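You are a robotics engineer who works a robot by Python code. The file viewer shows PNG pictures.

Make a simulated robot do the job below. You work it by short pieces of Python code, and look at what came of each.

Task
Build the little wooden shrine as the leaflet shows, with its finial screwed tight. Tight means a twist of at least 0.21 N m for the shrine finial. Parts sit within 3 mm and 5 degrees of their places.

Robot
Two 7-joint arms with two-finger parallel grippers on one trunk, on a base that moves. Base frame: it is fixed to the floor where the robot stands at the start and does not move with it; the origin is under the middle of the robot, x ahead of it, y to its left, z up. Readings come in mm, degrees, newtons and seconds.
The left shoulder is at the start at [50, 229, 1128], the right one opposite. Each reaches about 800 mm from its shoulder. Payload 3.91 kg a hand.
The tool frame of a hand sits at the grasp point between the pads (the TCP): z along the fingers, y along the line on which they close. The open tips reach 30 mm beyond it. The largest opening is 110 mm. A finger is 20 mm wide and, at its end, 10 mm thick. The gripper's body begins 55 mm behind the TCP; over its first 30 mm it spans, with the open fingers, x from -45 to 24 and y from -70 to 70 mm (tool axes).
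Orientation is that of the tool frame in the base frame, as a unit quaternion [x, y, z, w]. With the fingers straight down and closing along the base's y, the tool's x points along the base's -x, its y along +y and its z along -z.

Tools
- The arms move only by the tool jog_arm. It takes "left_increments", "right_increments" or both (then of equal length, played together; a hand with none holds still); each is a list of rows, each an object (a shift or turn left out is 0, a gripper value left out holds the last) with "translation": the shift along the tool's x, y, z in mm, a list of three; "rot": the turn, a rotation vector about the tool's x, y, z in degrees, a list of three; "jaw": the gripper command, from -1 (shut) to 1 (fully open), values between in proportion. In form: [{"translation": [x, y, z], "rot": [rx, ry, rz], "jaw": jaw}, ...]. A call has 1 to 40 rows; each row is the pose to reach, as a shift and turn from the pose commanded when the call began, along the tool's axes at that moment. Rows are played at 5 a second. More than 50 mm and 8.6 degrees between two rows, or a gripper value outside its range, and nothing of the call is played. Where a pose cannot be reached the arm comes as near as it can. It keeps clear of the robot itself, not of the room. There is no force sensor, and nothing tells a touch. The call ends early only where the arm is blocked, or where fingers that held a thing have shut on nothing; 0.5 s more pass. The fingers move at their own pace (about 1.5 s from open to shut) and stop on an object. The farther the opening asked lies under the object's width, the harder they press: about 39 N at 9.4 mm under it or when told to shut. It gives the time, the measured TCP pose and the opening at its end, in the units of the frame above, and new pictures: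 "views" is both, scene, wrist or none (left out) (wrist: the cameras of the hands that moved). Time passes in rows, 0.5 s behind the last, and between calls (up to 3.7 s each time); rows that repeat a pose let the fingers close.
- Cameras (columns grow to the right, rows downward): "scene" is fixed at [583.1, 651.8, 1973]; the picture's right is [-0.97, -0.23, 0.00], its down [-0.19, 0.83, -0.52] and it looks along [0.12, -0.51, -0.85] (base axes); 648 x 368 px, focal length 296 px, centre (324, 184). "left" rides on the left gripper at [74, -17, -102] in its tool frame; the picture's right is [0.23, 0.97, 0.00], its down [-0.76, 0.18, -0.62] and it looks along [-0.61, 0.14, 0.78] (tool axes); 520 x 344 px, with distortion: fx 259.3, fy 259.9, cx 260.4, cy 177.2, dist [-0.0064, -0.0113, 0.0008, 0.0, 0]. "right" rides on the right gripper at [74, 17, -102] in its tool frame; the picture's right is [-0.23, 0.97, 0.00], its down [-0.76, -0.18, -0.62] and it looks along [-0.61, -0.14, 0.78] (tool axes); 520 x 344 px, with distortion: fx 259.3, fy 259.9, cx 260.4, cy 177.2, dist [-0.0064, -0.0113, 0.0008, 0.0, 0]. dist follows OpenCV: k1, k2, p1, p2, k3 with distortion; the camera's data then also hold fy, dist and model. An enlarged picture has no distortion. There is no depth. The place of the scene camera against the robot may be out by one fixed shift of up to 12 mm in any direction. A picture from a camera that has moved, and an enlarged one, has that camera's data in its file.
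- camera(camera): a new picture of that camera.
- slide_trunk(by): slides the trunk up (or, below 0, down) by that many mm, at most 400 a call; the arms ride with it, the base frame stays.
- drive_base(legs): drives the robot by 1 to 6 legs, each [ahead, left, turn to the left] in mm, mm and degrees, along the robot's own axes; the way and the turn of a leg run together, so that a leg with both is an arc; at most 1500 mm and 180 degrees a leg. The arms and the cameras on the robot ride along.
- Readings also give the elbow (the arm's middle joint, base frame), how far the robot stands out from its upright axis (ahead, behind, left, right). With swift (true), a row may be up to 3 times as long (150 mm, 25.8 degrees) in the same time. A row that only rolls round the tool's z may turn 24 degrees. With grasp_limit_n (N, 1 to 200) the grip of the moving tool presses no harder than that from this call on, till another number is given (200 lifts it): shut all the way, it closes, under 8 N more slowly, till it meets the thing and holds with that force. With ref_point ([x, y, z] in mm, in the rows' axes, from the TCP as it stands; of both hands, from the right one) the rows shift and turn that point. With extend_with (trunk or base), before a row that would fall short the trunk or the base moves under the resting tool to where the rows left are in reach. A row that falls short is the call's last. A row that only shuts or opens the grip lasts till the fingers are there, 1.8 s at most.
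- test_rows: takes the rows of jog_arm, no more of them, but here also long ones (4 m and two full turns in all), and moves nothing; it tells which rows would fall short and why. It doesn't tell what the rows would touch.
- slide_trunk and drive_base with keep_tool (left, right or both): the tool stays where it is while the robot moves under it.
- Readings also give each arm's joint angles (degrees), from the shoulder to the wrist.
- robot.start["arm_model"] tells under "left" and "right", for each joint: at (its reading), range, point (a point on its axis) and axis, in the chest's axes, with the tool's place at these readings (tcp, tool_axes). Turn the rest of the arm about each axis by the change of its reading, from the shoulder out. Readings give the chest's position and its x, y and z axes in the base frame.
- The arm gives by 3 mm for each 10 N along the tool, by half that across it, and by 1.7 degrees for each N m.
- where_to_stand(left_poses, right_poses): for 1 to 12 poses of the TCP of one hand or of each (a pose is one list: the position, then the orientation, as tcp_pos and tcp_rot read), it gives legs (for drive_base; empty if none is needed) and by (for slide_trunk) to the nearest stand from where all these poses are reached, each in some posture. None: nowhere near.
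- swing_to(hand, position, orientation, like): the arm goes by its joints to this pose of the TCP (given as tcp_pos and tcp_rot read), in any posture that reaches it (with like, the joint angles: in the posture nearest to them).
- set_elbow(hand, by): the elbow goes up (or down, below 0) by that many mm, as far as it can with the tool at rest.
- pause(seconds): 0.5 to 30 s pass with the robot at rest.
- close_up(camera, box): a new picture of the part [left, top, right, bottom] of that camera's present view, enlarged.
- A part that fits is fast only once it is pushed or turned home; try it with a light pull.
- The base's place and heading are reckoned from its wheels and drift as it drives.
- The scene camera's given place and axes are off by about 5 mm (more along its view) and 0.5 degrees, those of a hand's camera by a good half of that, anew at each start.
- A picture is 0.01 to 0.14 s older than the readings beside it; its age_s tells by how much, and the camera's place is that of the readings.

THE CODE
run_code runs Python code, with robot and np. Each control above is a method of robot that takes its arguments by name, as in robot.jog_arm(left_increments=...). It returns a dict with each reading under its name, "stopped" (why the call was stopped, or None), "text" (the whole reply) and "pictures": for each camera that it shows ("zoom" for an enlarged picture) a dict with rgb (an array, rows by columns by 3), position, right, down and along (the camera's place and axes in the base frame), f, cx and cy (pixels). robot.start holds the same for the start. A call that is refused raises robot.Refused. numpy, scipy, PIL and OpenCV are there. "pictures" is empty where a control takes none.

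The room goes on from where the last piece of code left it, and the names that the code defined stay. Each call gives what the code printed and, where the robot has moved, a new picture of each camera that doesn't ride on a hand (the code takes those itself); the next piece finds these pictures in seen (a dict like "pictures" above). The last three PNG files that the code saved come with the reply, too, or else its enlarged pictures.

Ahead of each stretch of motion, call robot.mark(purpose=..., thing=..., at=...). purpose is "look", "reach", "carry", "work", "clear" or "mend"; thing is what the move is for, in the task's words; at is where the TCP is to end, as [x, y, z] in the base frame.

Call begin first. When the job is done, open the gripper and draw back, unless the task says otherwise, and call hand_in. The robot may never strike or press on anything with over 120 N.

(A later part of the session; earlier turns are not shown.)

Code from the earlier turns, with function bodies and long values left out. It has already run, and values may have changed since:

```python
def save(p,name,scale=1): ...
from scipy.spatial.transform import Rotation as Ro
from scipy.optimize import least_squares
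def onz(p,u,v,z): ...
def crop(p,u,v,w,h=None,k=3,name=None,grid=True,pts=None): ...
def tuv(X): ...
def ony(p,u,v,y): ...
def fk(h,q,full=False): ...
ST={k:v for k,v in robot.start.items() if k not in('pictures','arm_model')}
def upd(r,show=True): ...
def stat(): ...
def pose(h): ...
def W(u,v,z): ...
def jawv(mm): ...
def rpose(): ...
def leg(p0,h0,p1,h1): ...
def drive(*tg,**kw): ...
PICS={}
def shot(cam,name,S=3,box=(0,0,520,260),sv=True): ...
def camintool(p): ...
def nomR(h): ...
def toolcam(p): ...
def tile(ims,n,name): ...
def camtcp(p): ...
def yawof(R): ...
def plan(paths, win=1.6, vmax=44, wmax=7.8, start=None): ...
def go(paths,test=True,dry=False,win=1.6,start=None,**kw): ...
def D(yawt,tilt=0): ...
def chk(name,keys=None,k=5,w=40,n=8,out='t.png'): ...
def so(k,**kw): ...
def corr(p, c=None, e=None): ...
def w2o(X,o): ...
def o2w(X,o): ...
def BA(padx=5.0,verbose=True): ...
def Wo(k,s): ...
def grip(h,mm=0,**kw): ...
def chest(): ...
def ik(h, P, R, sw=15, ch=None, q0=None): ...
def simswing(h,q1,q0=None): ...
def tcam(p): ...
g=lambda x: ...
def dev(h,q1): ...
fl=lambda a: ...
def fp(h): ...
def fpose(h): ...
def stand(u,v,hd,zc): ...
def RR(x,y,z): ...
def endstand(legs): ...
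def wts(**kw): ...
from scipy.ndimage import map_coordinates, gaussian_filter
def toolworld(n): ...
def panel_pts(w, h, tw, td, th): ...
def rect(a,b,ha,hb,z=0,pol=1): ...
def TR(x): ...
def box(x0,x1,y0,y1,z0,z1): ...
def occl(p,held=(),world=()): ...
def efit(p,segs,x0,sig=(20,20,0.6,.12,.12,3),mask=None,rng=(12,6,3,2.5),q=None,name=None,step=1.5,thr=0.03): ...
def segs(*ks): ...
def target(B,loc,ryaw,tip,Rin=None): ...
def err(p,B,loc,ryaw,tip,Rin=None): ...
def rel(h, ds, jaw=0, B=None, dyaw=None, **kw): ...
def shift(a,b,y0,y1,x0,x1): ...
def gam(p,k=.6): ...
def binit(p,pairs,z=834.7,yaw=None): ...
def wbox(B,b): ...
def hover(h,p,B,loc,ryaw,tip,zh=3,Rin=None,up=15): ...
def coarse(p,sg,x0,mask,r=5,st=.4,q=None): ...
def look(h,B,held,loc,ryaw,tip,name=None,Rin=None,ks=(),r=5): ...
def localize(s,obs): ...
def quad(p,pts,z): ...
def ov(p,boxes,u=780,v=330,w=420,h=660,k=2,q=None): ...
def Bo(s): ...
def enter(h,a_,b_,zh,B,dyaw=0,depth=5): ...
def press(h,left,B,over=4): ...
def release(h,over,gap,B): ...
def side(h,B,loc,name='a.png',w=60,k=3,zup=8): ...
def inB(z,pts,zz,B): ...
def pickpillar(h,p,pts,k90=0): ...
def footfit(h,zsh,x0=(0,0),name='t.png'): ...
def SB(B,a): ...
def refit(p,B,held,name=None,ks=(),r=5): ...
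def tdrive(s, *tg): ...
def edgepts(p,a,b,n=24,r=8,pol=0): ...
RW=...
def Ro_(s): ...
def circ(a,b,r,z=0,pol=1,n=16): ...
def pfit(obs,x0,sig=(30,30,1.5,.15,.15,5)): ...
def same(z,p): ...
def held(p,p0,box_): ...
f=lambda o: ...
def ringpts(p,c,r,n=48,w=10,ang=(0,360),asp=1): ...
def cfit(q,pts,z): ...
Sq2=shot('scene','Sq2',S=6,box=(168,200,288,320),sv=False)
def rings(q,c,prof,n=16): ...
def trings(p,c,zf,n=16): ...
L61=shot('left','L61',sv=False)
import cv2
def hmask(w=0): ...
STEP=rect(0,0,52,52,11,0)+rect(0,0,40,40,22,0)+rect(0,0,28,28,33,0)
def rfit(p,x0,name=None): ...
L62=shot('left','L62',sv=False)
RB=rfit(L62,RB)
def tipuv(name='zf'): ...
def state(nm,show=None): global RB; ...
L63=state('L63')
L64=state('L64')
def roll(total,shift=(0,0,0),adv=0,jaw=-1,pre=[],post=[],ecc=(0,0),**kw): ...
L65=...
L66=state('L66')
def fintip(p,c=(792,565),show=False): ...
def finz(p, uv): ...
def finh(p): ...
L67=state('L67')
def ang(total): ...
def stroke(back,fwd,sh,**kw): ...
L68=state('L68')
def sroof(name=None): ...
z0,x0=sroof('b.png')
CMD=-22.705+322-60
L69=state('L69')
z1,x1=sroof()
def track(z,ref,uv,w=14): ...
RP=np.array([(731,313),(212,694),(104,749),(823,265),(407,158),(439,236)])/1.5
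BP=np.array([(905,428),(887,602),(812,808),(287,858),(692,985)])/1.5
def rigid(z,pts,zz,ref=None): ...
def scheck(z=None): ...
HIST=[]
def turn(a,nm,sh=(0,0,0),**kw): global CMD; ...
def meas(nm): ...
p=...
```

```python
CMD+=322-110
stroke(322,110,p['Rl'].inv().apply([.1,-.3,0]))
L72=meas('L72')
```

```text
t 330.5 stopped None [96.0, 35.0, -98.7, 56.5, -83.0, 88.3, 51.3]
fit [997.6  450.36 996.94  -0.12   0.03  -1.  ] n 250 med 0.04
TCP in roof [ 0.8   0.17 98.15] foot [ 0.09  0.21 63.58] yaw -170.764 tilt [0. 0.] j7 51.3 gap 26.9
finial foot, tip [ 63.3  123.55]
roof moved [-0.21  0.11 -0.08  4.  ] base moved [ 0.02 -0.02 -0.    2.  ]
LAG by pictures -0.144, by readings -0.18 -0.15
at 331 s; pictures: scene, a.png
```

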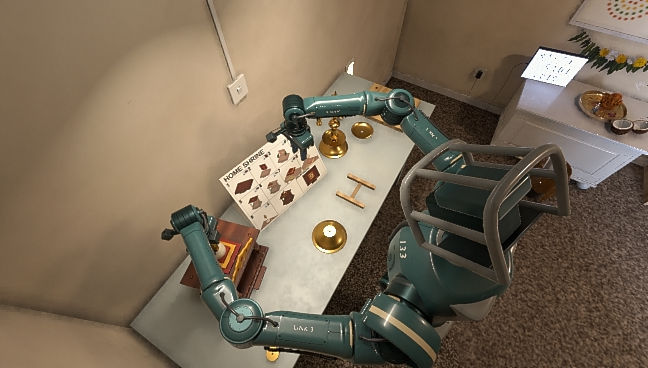

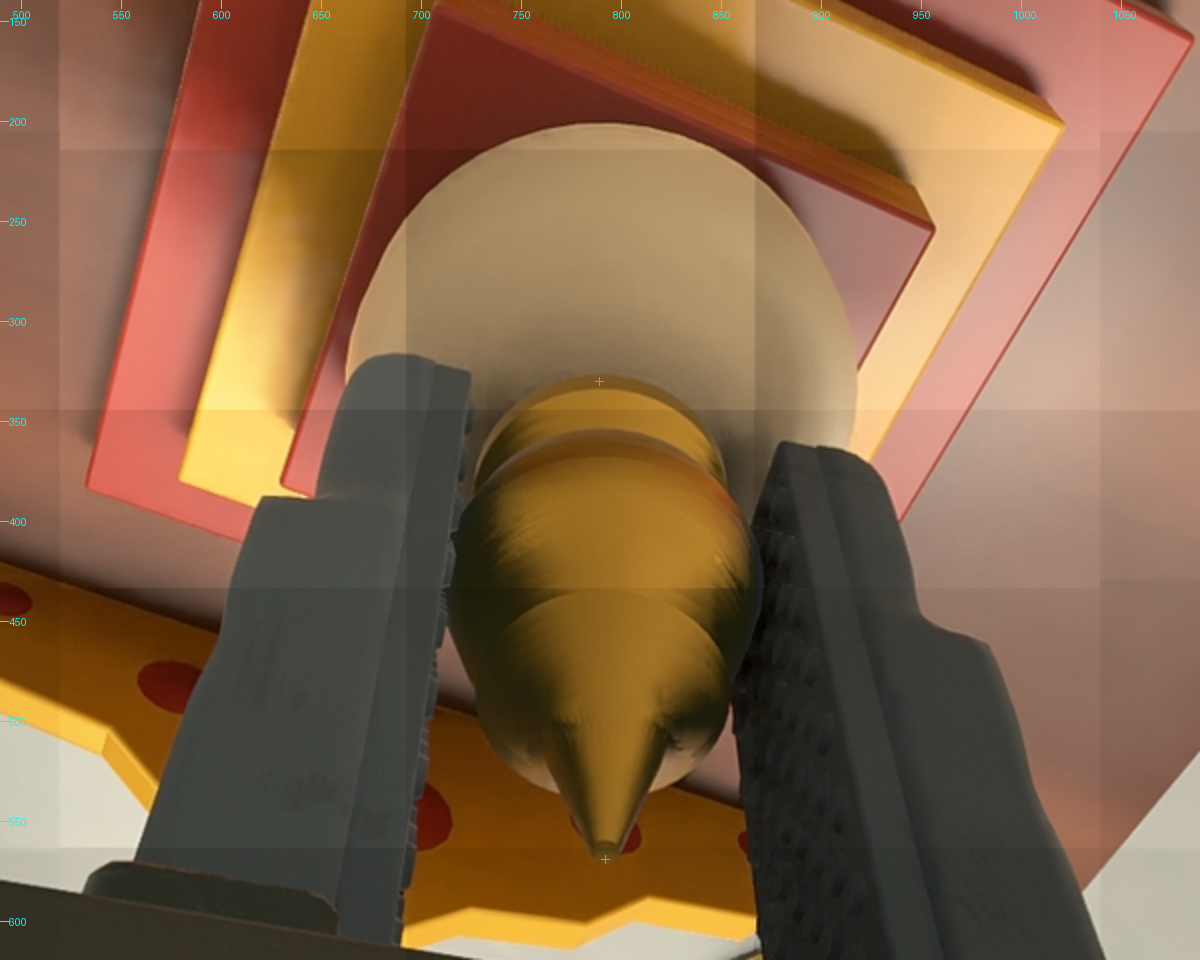

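```python
for i in range(3):
    p=turn(50,'L73_%d'%i); nm,_,lag,l2,l3,h,a,b=HIST[-1]
    if lag>.1 or abs(a[2])>.2 or abs(b[2])>.1: break
```

```text
t 331.8 stopped None
fit [997.51 450.18 996.9   -0.03  -0.01  -1.17] n 244 med 0.01
TCP in roof [-0.02  0.32 98.  ] foot [-0.42  0.88 63.42] yaw 139.454 tilt [ 0.06 -0.  ] j7 1.5 gap 26.9
finial foot, tip [ 63.25 123.  ]
roof moved [ 0.07  0.45 -0.29  4.  ] base moved [ 0.02 -0.01 -0.    2.  ]
LAG by pictures -0.131, by readings -0.13 -0.14
at 332 s; pictures: scene, a.png
```

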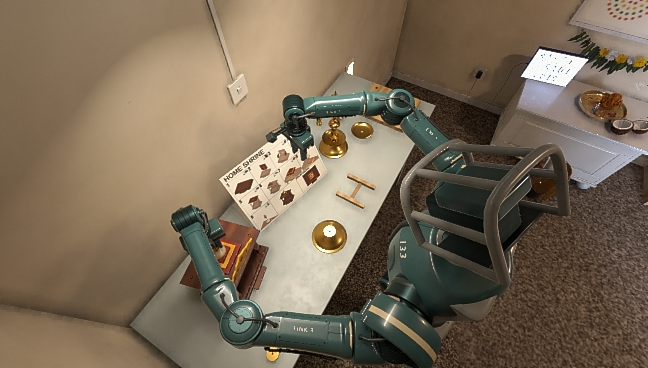

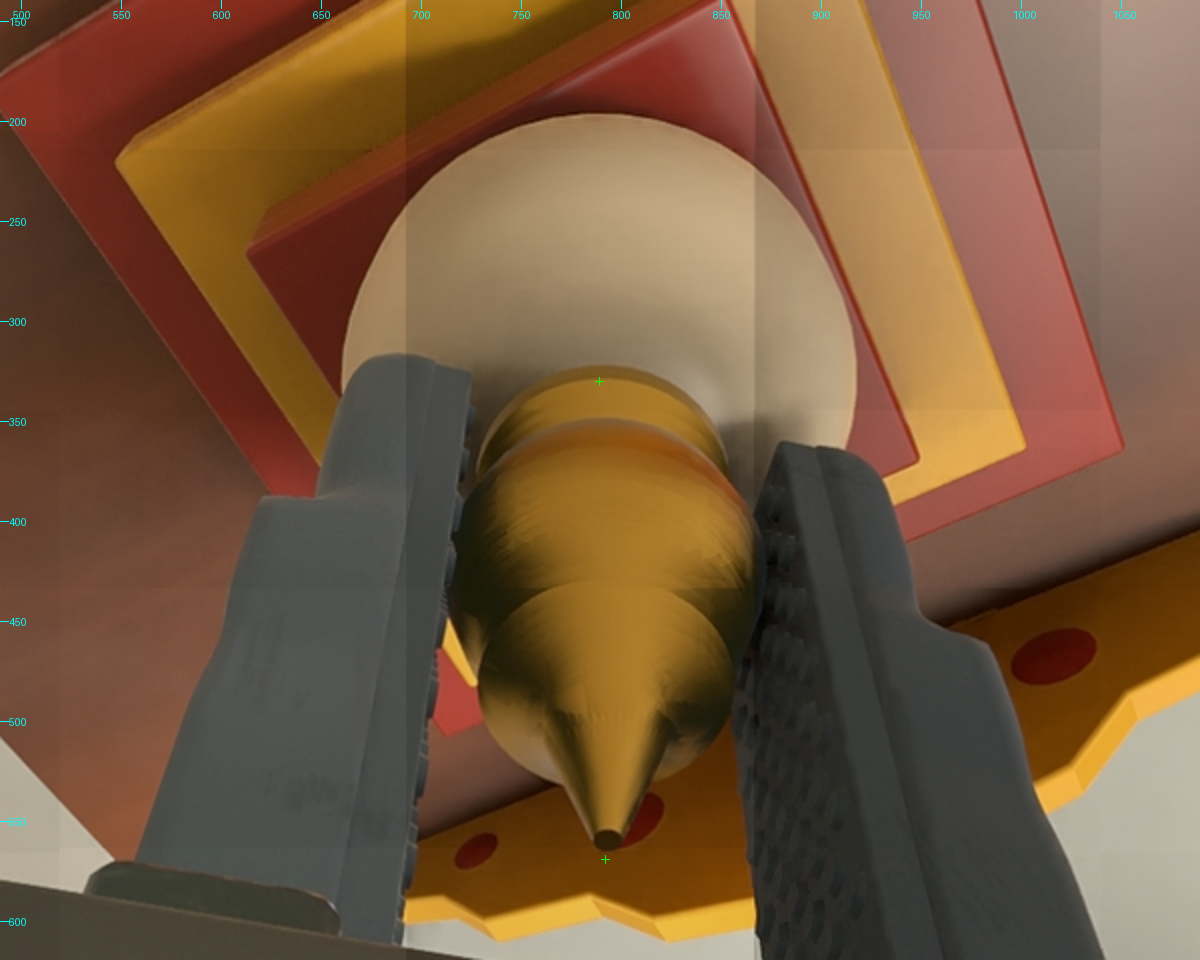

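```python
def hp(p,s1=.7,s2=3,k=8):
    g=np.log(p['rgb'].astype(np.float32)[...,:2].mean(-1)+10); d=gaussian_filter(g,s1)-gaussian_filter(g,s2); q=dict(p); q['rgb']=np.repeat(np.clip(128+d*255*k,0,255).astype(np.uint8)[...,None],3,-1); return q
def avgshot(n=6,box=(231,100,297,196)):
    ps=[shot('left','zf',S=6,box=box,sv=False) for i in range(n)]; q=dict(ps[0]); q['rgb']=np.mean([p['rgb'] for p in ps],0); return q
Z73=avgshot()
tile([crop(hp(PICS[k]),792,450,190,270,k=2.6,grid=False) for k in('L70','L71_0','L71_1','L71_2','L72','L73_0')],3,'a.png')
z8=dict(Z73); z8['rgb']=Z73['rgb'].astype(np.uint8)
tile([crop(gam(z8,.7),198,288,396,576,k=2),crop(hp(Z73,.8,4,10),198,288,396,576,k=2)],2,'b.png')
```

```text
at 332 s; pictures: a.png, b.png
```

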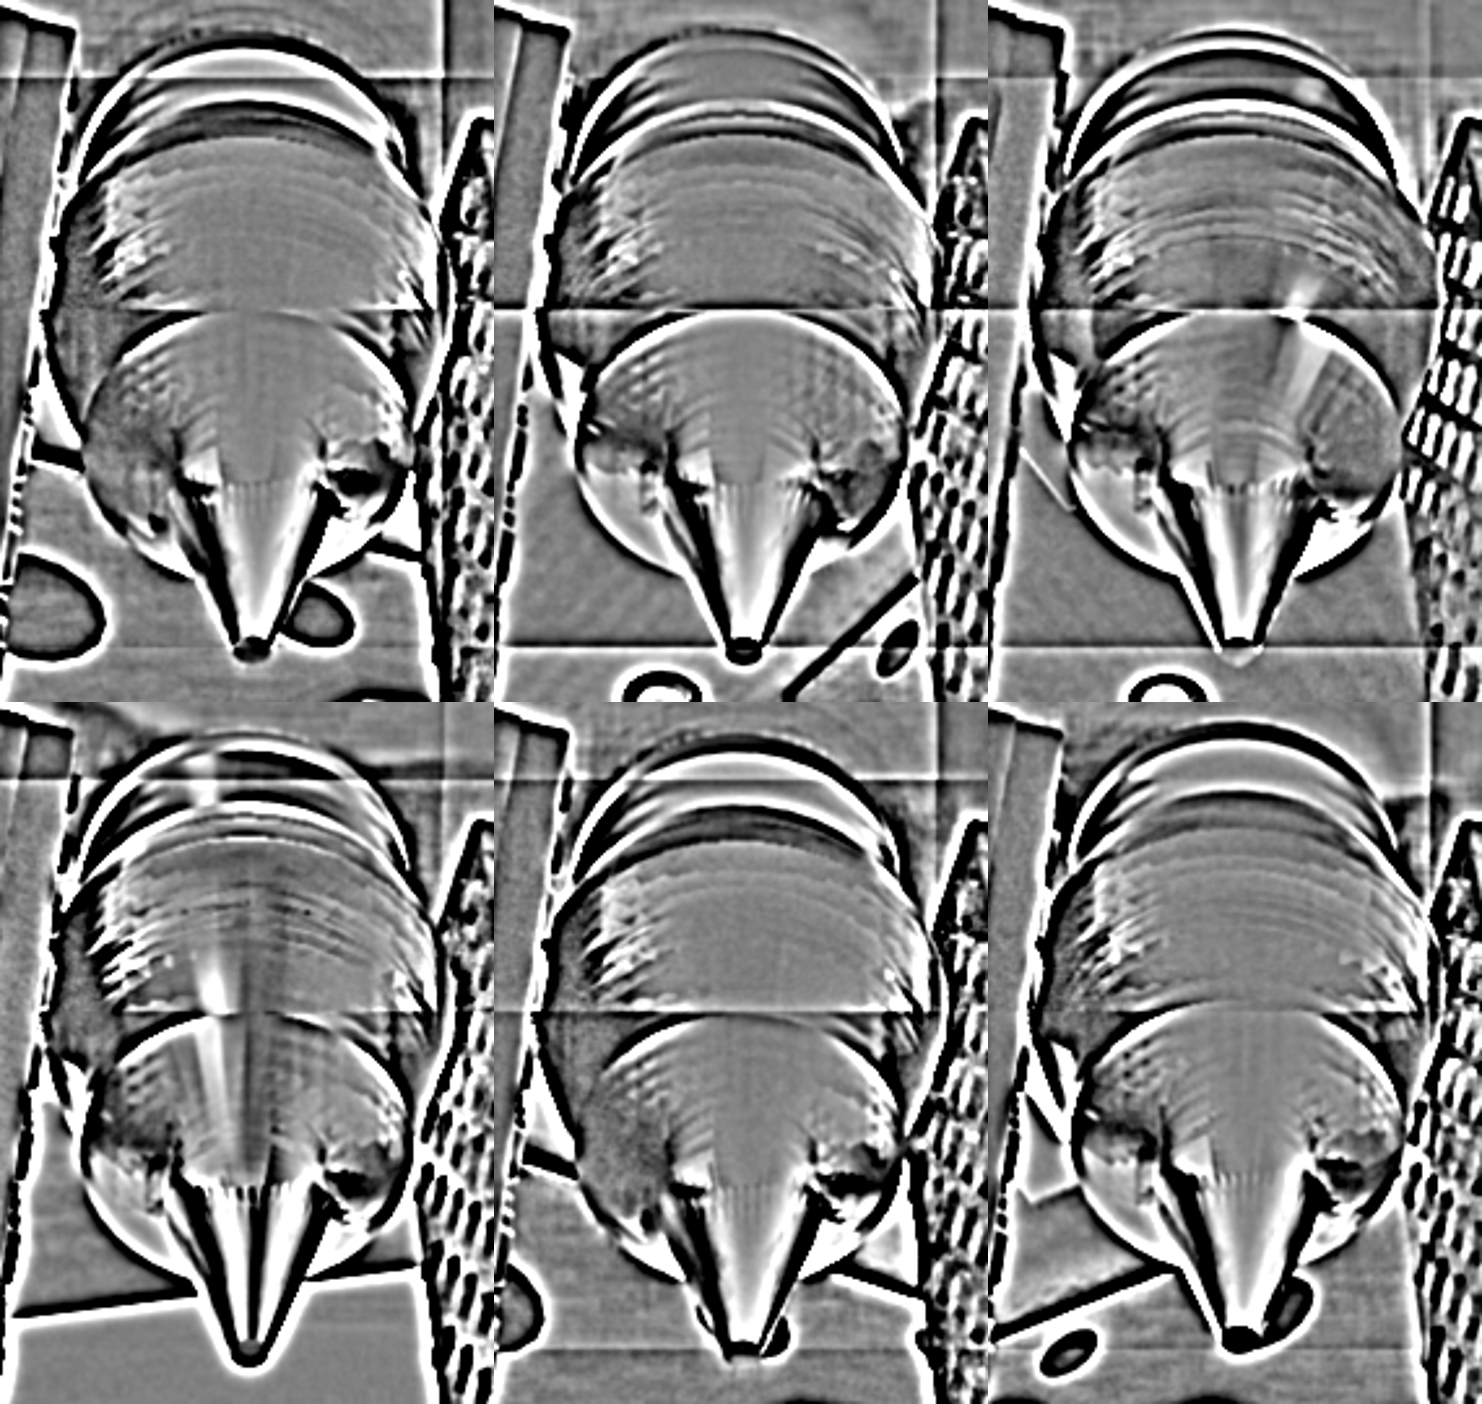

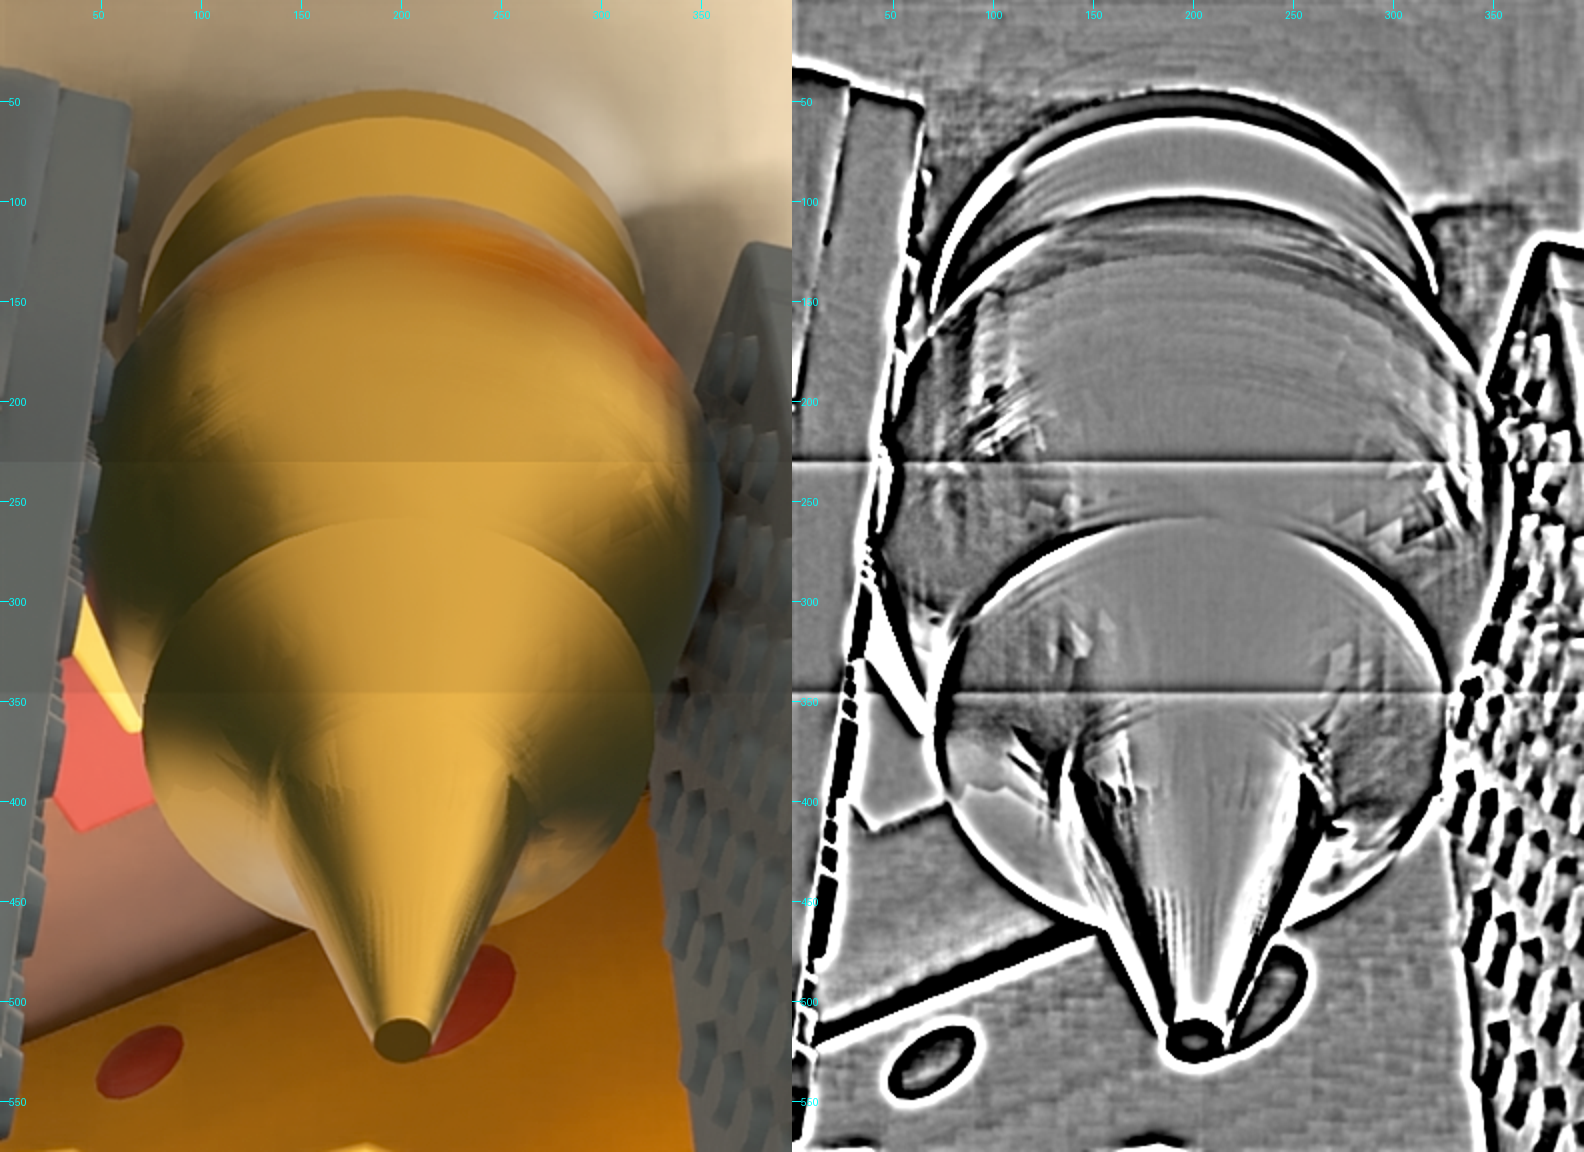

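```python
CMD-=10
r=robot.jog_arm(left_increments=[{'jaw':-1}]*2+[{'rot':[0,0,x],'jaw':-1} for x in (3.,7.,10.)],grasp_limit_n=200); upd(r,False); print('t',ST['clock'],'stopped',ST['stopped'],ST['left_joint angles'])
L74=meas('L74'); Z74=avgshot(3)
tile([crop(hp(Z,.8,4,10),198,288,396,576,k=2) for Z in (Z73,Z74)],2,'b.png')
```

```text
t 333.1 stopped None [94.9, 35.1, -96.4, 56.7, -84.7, 89.2, -7.9]
fit [996.94 451.69 997.08  -0.03   0.05  -1.71] n 230 med 0.01
TCP in roof [-0.05  0.21 97.98] foot [-0.37  0.88 63.4 ] yaw 130.490 tilt [0.03 0.07] j7 -7.9 gap 26.6
finial foot, tip [ 63.2  122.55]
roof moved [ 0.3   0.11 -0.37  5.  ] base moved [-0.01  0.01  0.    2.  ]
LAG by pictures 0.826, by readings 0.37 0.40
at 333 s; pictures: scene, a.png, b.png
```

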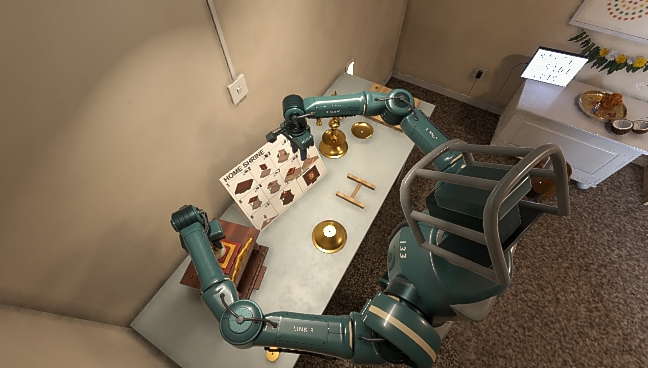

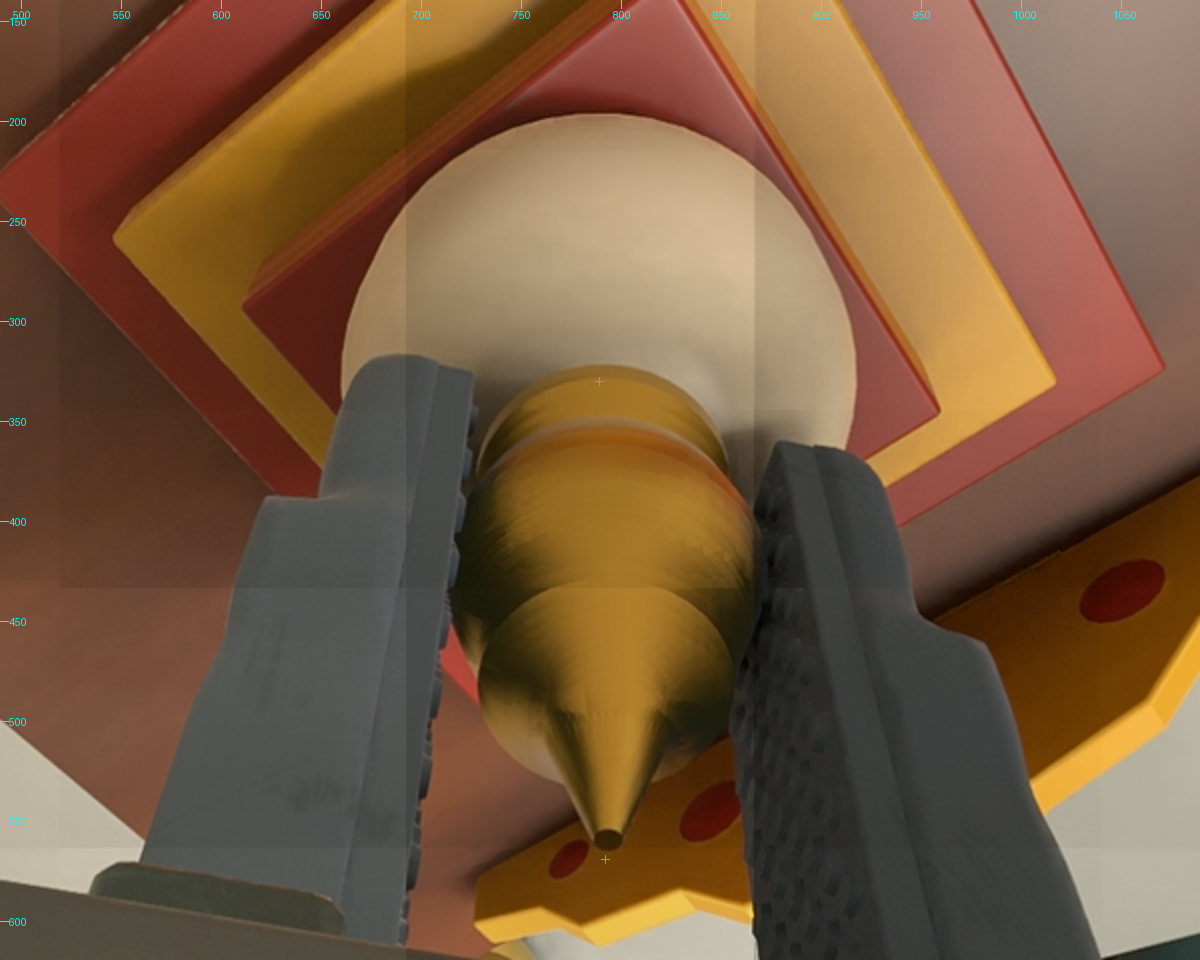

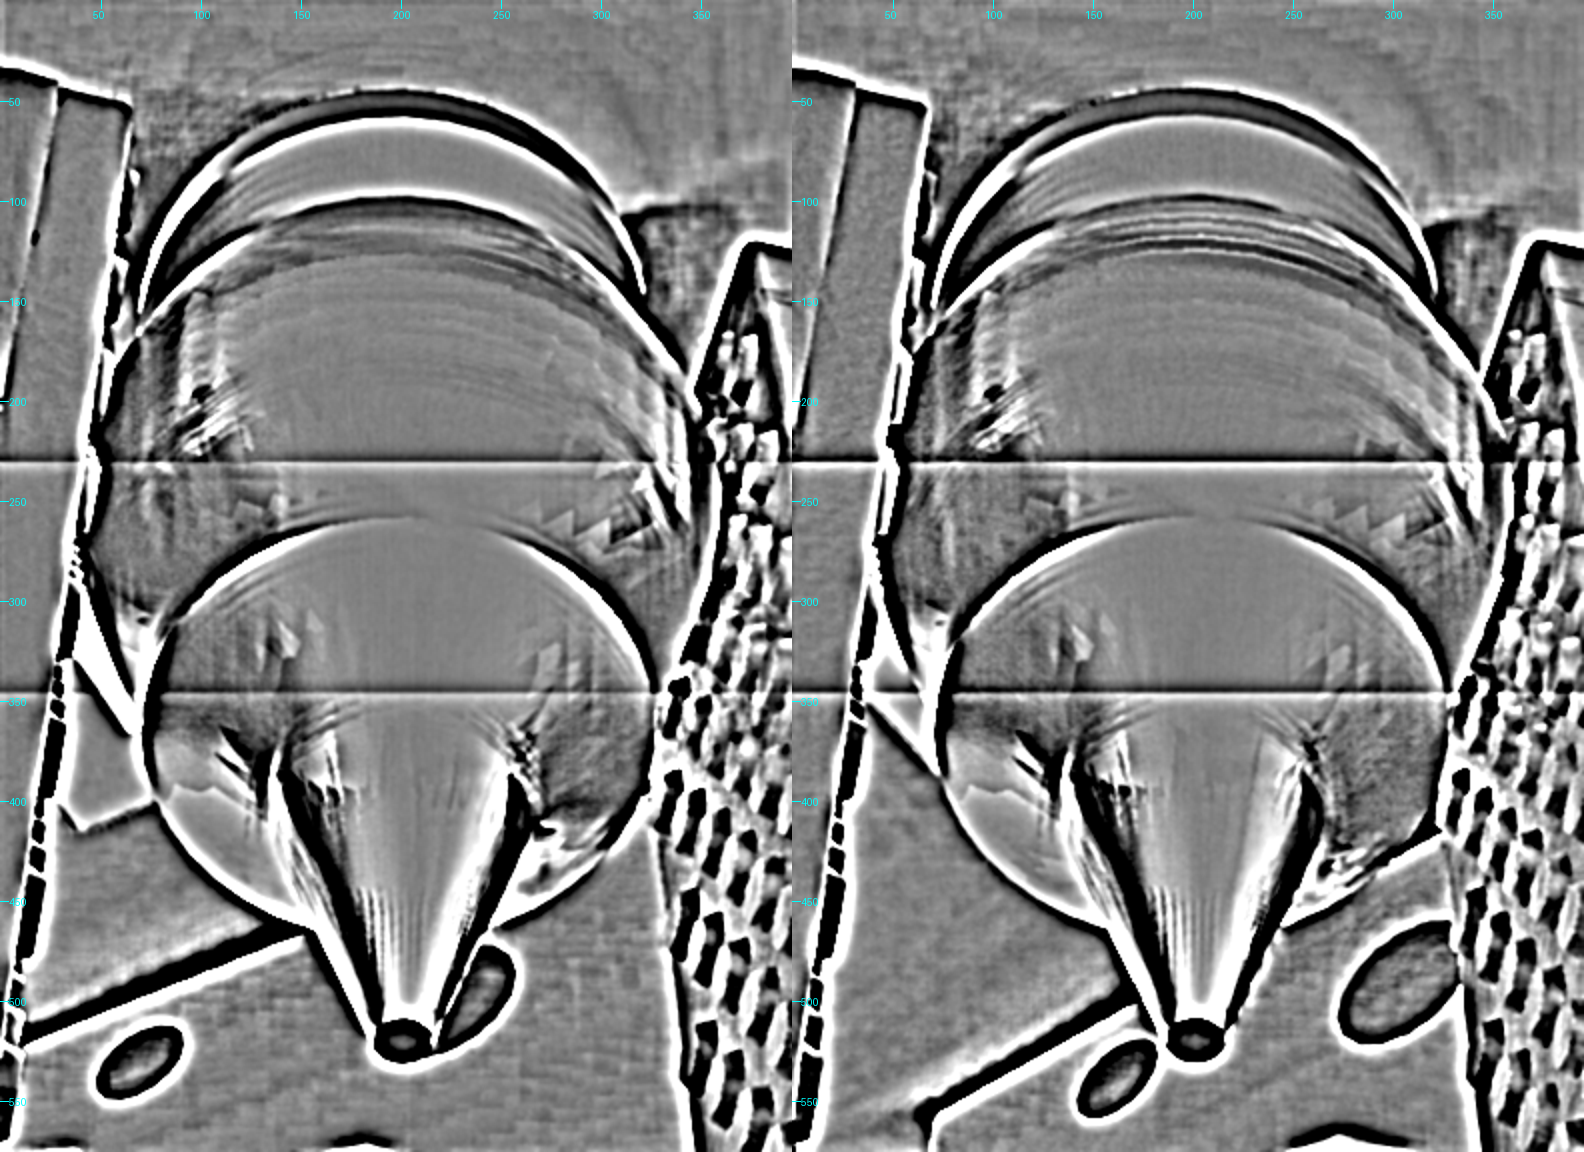

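```python
def sedges(z):
    out=[]
    for a,b in [((600,207),(780,254)),((110,752),(280,802)),((108,742),(180,600)),((400,837),(480,860))]:
        e=edgepts(z,np.array(a)/1.5,np.array(b)/1.5,n=30,r=4); X=inB(z,e,0,RW); out.append(X[:,:2].round(2).tolist())
    return out
zs=shot('scene','zs',S=6,box=(168,200,288,320),sv=False)
for uv in RP:
    d,c=track(zs,Sq2,uv); X=inB(Sq2,[uv,uv+d],0,RW); print(X[0,:2].round(1),(X[1]-X[0])[:2].round(2),round(c,3))
save(gam(zs,.7),'a.png',1.5)
for k in ('L66','L67','L68','L69','L70','L71_0','L71_1','L71_2','L72','L73_0','L74'):
    p=PICS[k]; print(k,'%.3f cam %.3f'%(yawof(p['Rl']),yawof(camtcp(p)[1])),'tcp %.2f'%yawof(Ro.from_quat(p['st']['left_tcp_rot'])),p['st']['left_joint angles'])
for k in ('L72','L73_0','L74'):
    p=PICS[k]; x=rfit(p,RB); m=hmask(); cv2.circle(m,(790,320),140,1,-1); y=efit(p,STEP,x,sig=(5,5,.3,.05,.05,5),mask=m,rng=(12,6,3,2.5),thr=.02); print(k,'steps vs roof',(y-x).round(2))
```

```text
[-62.4 -92. ] [-0.66  0.89] 0.042
[62.5 92.6] [ 0.73 -0.03] 0.027
[ 90.5 120.1] [ 0.98 -0.41] 0.008
[ -89.7 -120.1] [-0.16  0.72] 0.043
[  89.6 -120. ] [-0.19 -1.13] 0.081
[ 62.1 -92.3] [-1.41  6.36] 1.416
L66 -60.705 cam -61.614 tcp -61.49 [98.2, 34.5, -102.7, 56.6, -80.2, 86.8, 161.5]
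L67 -22.716 cam -23.640 tcp -23.54 [93.6, 34.9, -93.2, 56.1, -86.8, 90.6, -160.5]
L68 -22.811 cam -23.868 tcp -23.90 [93.2, 35.2, -92.6, 56.6, -87.3, 90.6, -160.6]
L69 -120.561 cam -121.556 tcp -121.59 [96.1, 35.2, -98.9, 56.9, -82.9, 87.9, 101.6]
L70 -175.547 cam -176.648 tcp -176.56 [95.1, 35.2, -96.7, 56.9, -84.5, 88.8, 46.8]
L71_0 115.221 cam 114.348 tcp 114.40 [94.9, 34.9, -96.4, 56.3, -84.6, 89.3, -22.5]
L71_1 46.404 cam 45.500 tcp 45.54 [93.9, 35.1, -94.2, 56.5, -86.2, 90.2, -91.3]
L71_2 -22.618 cam -23.609 tcp -23.54 [94.6, 35.3, -95.4, 56.9, -85.4, 89.7, -160.3]
L72 -170.764 cam -171.761 tcp -171.74 [96.0, 35.0, -98.7, 56.5, -83.0, 88.3, 51.3]
L73_0 139.454 cam 138.283 tcp 138.27 [95.0, 35.2, -96.7, 56.7, -84.5, 89.1, 1.5]
L74 130.490 cam 128.781 tcp 128.82 [94.9, 35.1, -96.4, 56.7, -84.7, 89.2, -7.9]
fit [997.6  450.36 996.94  -0.11   0.04  -1.  ] n 250 med 0.04
fit [997.67 451.15 994.91  -0.11   0.04  -0.8 ] n 227 med 0.50
L72 steps vs roof [ 0.07  0.8  -2.03  0.    0.01  0.2 ]
fit [997.51 450.18 996.9   -0.03  -0.01  -1.17] n 244 med 0.02
fit [997.19 451.48 995.15  -0.04  -0.02  -1.25] n 226 med 0.37
L73_0 steps vs roof [-0.32  1.3  -1.74 -0.01 -0.01 -0.08]
fit [996.95 451.71 997.08  -0.04   0.05  -1.71] n 230 med 0.01
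fit [996.97 452.89 995.65  -0.06   0.08  -1.83] n 243 med 0.45
L74 steps vs roof [ 0.02  1.19 -1.43 -0.02  0.02 -0.12]
at 333 s; pictures: a.png
```

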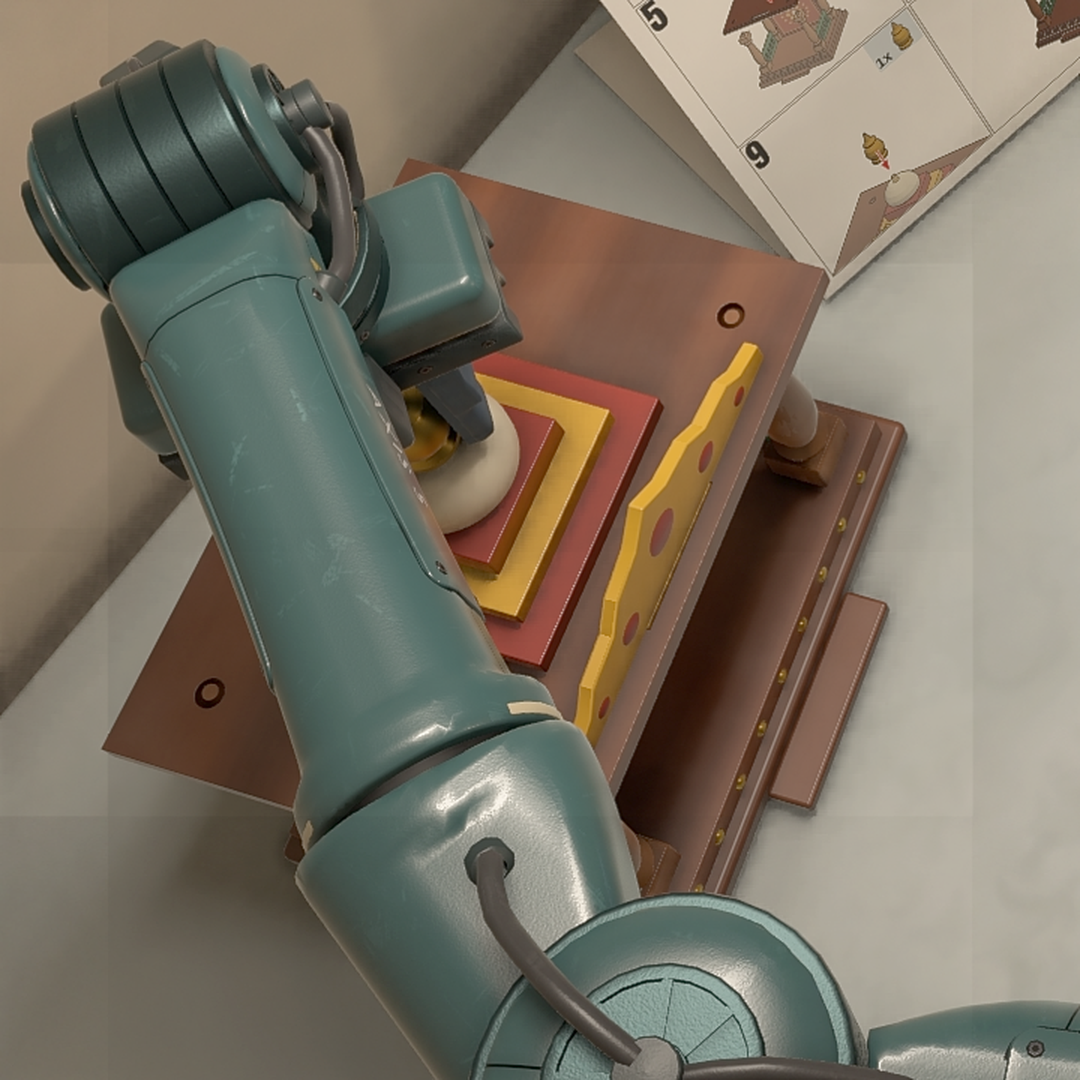

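```python
L75=turn(5,'L75'); print(ST['left_joint angles']); Z75=avgshot(3)
tile([crop(hp(Z,.8,4,10),198,288,396,576,k=2) for Z in (Z74,Z75)],2,'b.png')
```

```text
t 333.7 stopped None
fit [996.67 450.52 997.53  -0.1    0.01  -3.17] n 226 med 0.01
TCP in roof [-0.05  0.25 97.98] foot [-0.33  0.93 63.41] yaw 127.220 tilt [0.05 0.05] j7 -12.7 gap 26.6
finial foot, tip [ 63.3 123.4]
roof moved [ 0.49  0.18 -1.96  3.  ] base moved [-0.02  0.02  0.02  2.  ]
LAG by pictures 0.969, by readings 0.63 0.74
[94.8, 35.1, -96.2, 56.6, -84.8, 89.4, -12.7]
at 334 s; pictures: scene, a.png, b.png
```

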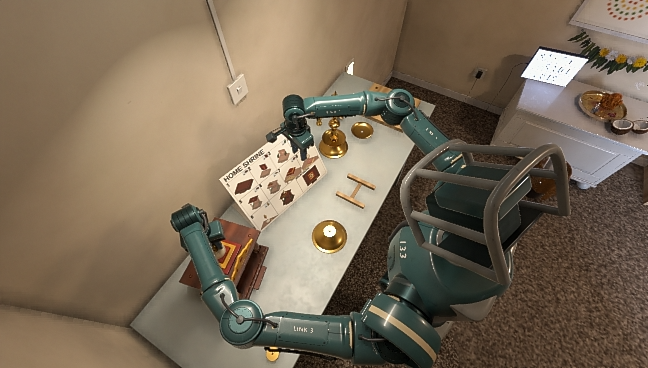

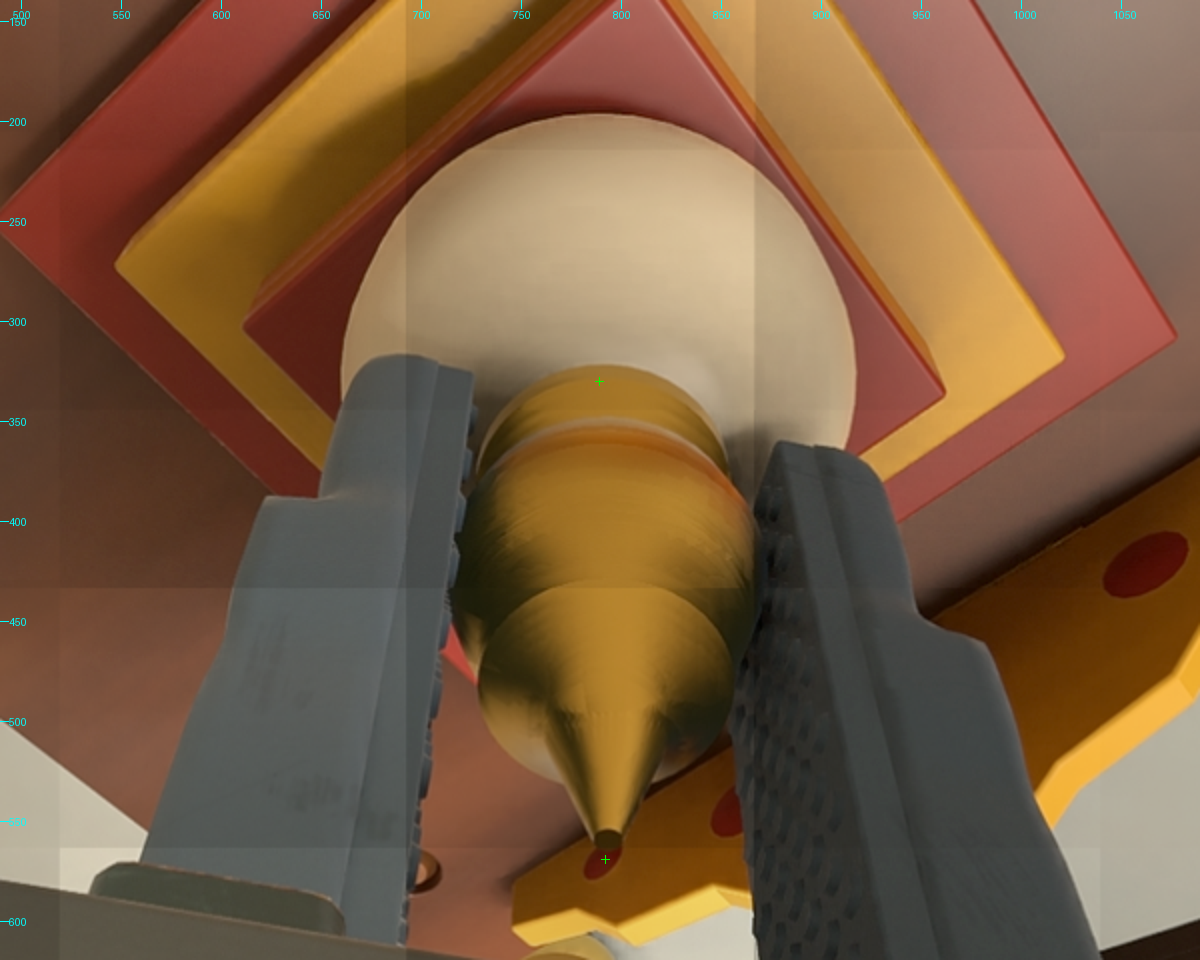

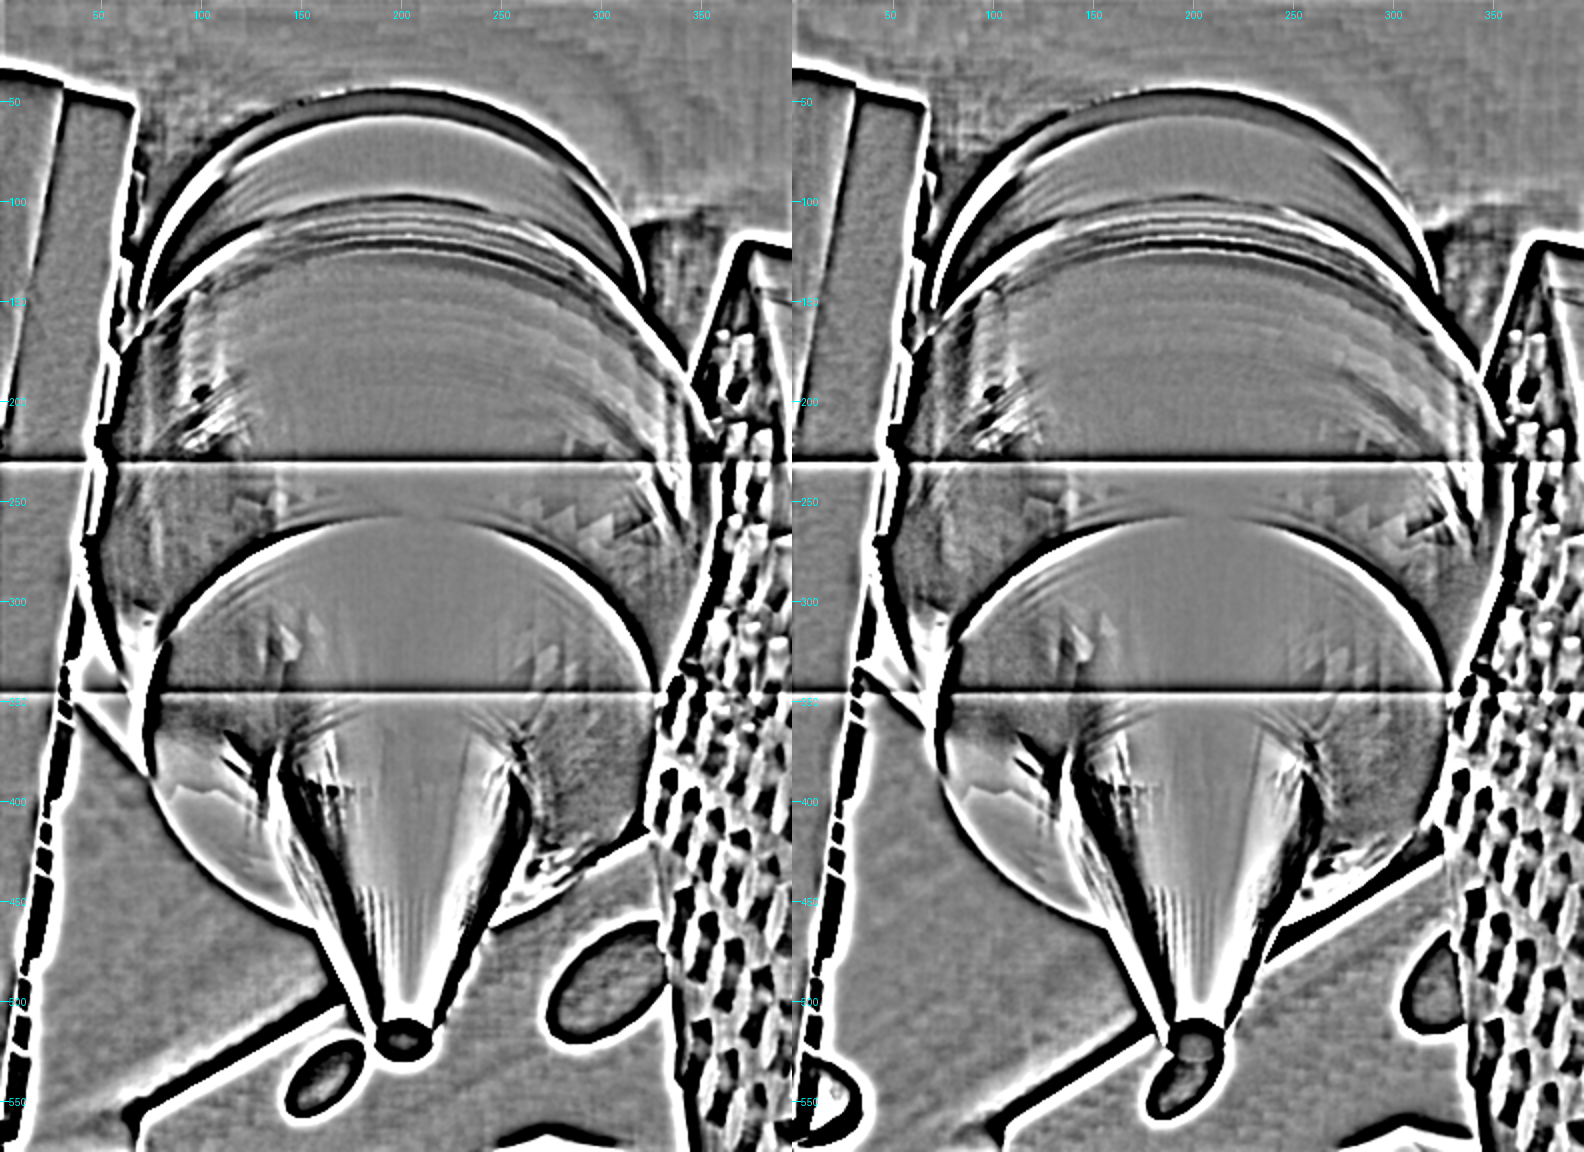

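```python
CMD+=2.2
r=robot.jog_arm(left_increments=[{'rot':[0,0,x],'jaw':-1} for x in (-1.1,-2.2)]); upd(r,False); print('t',ST['clock'],'stopped',ST['stopped'],ST['left_joint angles'])
L76=meas('L76')
```

```text
t 334.5 stopped None [94.8, 35.2, -96.2, 56.7, -84.8, 89.3, -11.0]
fit [996.37 449.97 997.56  -0.05   0.01  -1.29] n 224 med 0.01
TCP in roof [-0.07  0.26 97.99] foot [-0.34  0.93 63.41] yaw 127.001 tilt [0.06 0.04] j7 -11.0 gap 26.6
finial foot, tip [ 63.3  124.45]
roof moved [ 0.07  0.28 -0.64  4.  ] base moved [ 0.02 -0.02 -0.    2.  ]
LAG by pictures -0.129, by readings 0.09 0.13
at 334 s; pictures: scene, a.png
```

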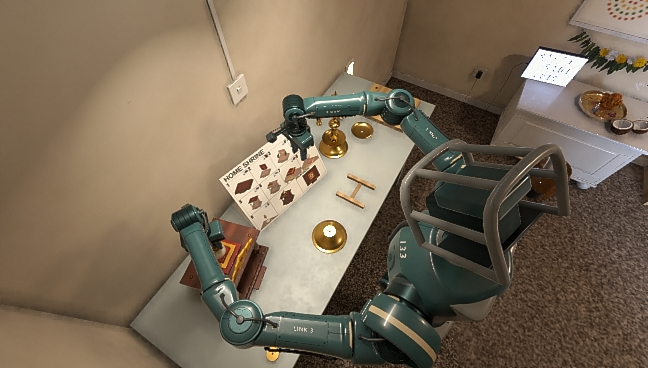

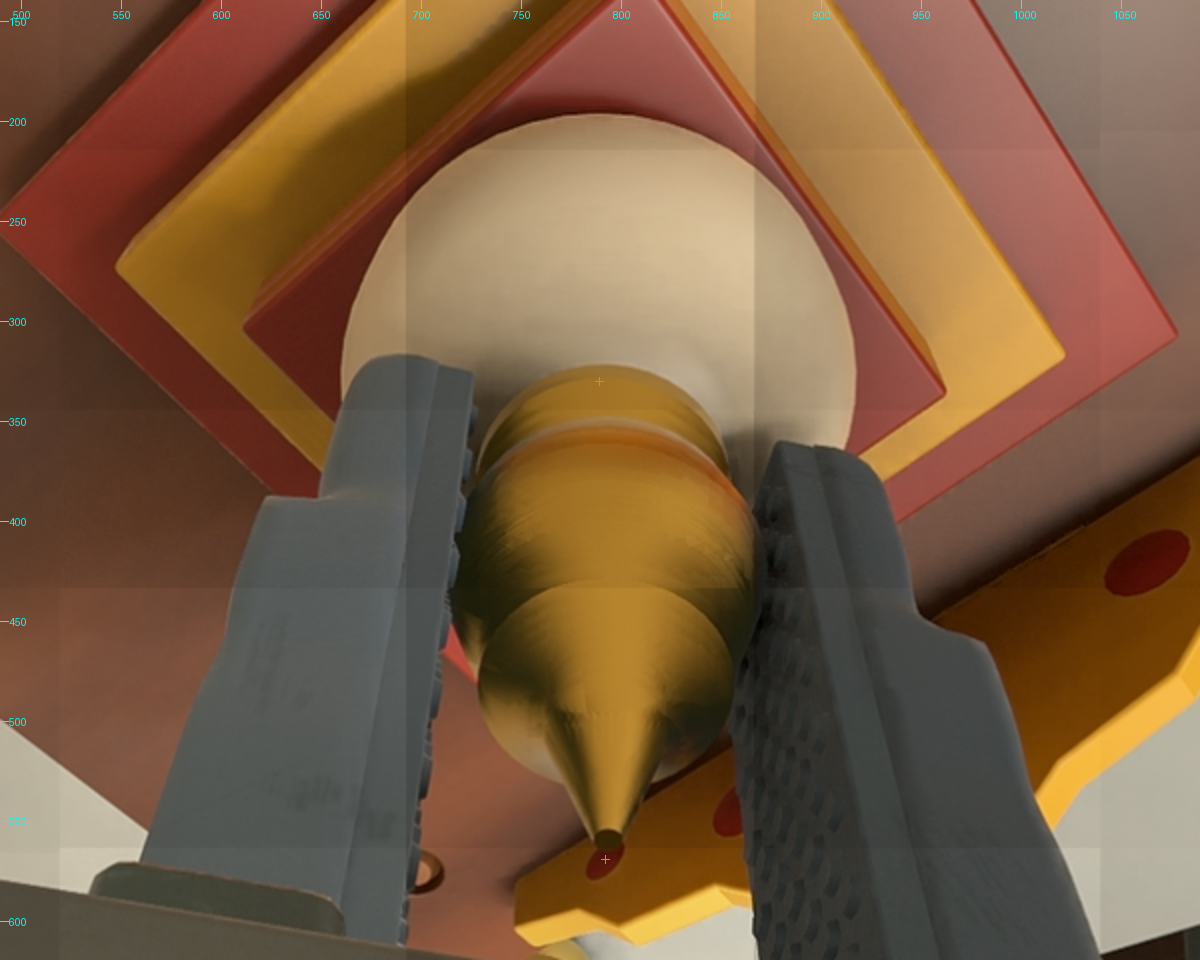

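```python
Pe=RR(400,10,1165)
robot.mark(purpose='clear',thing='shrine finial',at=fl(Pe))
r=robot.jog_arm(left_increments=[{'jaw':jawv(46)}]); upd(r,False)
L77=meas('L77')
r=go({'left':[dict(d=[0,0,78],v=30,jaw=70),dict(P=Pe,jaw=70)]})
Sf=shot('scene','Sf',S=6,box=(168,200,288,320),sv=False); save(gam(Sf,.7),'a.png',1.7); scheck(Sf)
L78=shot('left','L78',sv=False); crop(gam(L78,.7),780,390,1560,780,k=1,name='b.png')
```

```text
fit [996.62 450.06 997.6   -0.07  -0.02  -1.29] n 210 med 0.01
TCP in roof [-0.39  0.16 97.87] foot [-0.67  0.86 63.3 ] yaw 126.982 tilt [0.03 0.08] j7 -11.0 gap 46.4
finial foot, tip [ 63.15 123.1 ]
roof moved [ 0.43  0.14 -0.37  5.  ] base moved [-0.02  0.02  0.01  2.  ]
LAG by pictures 0.114, by readings 0.08 0.13
rows 12
t 338.0 stopped None robot [323.7, 394.9, -22.1] uv [ 195.79  474.43 1266.9 ] out [630.0, 295.0, 355.0, 364.0]
  left [ 700.9  257.1 1163.5] uv [594.48 451.62] yaw 125.74 zdir(deg) [0.15 0.05] gap 70.6 q [105.4, 17.7, -91.5, 100.5, -75.1, 90.6, 50.3] elb uv [ 560.82  751.14 1345.4 ]
  right [ 818.4   90.4 1176.6] uv [755.75 326.78] yaw -122.36 zdir(deg) [-0.1  -0.06] gap 33.7 q [106.1, 15.9, -100.4, 61.1, -73.6, 92.6, -35.3] elb uv [ 513.9   153.09 1347.4 ]
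roof moved [ 0.38  0.23 -0.41  5.  ] base moved [-0.1  -0.03  0.    1.  ]
at 338 s; pictures: scene, a.png, b.png
```

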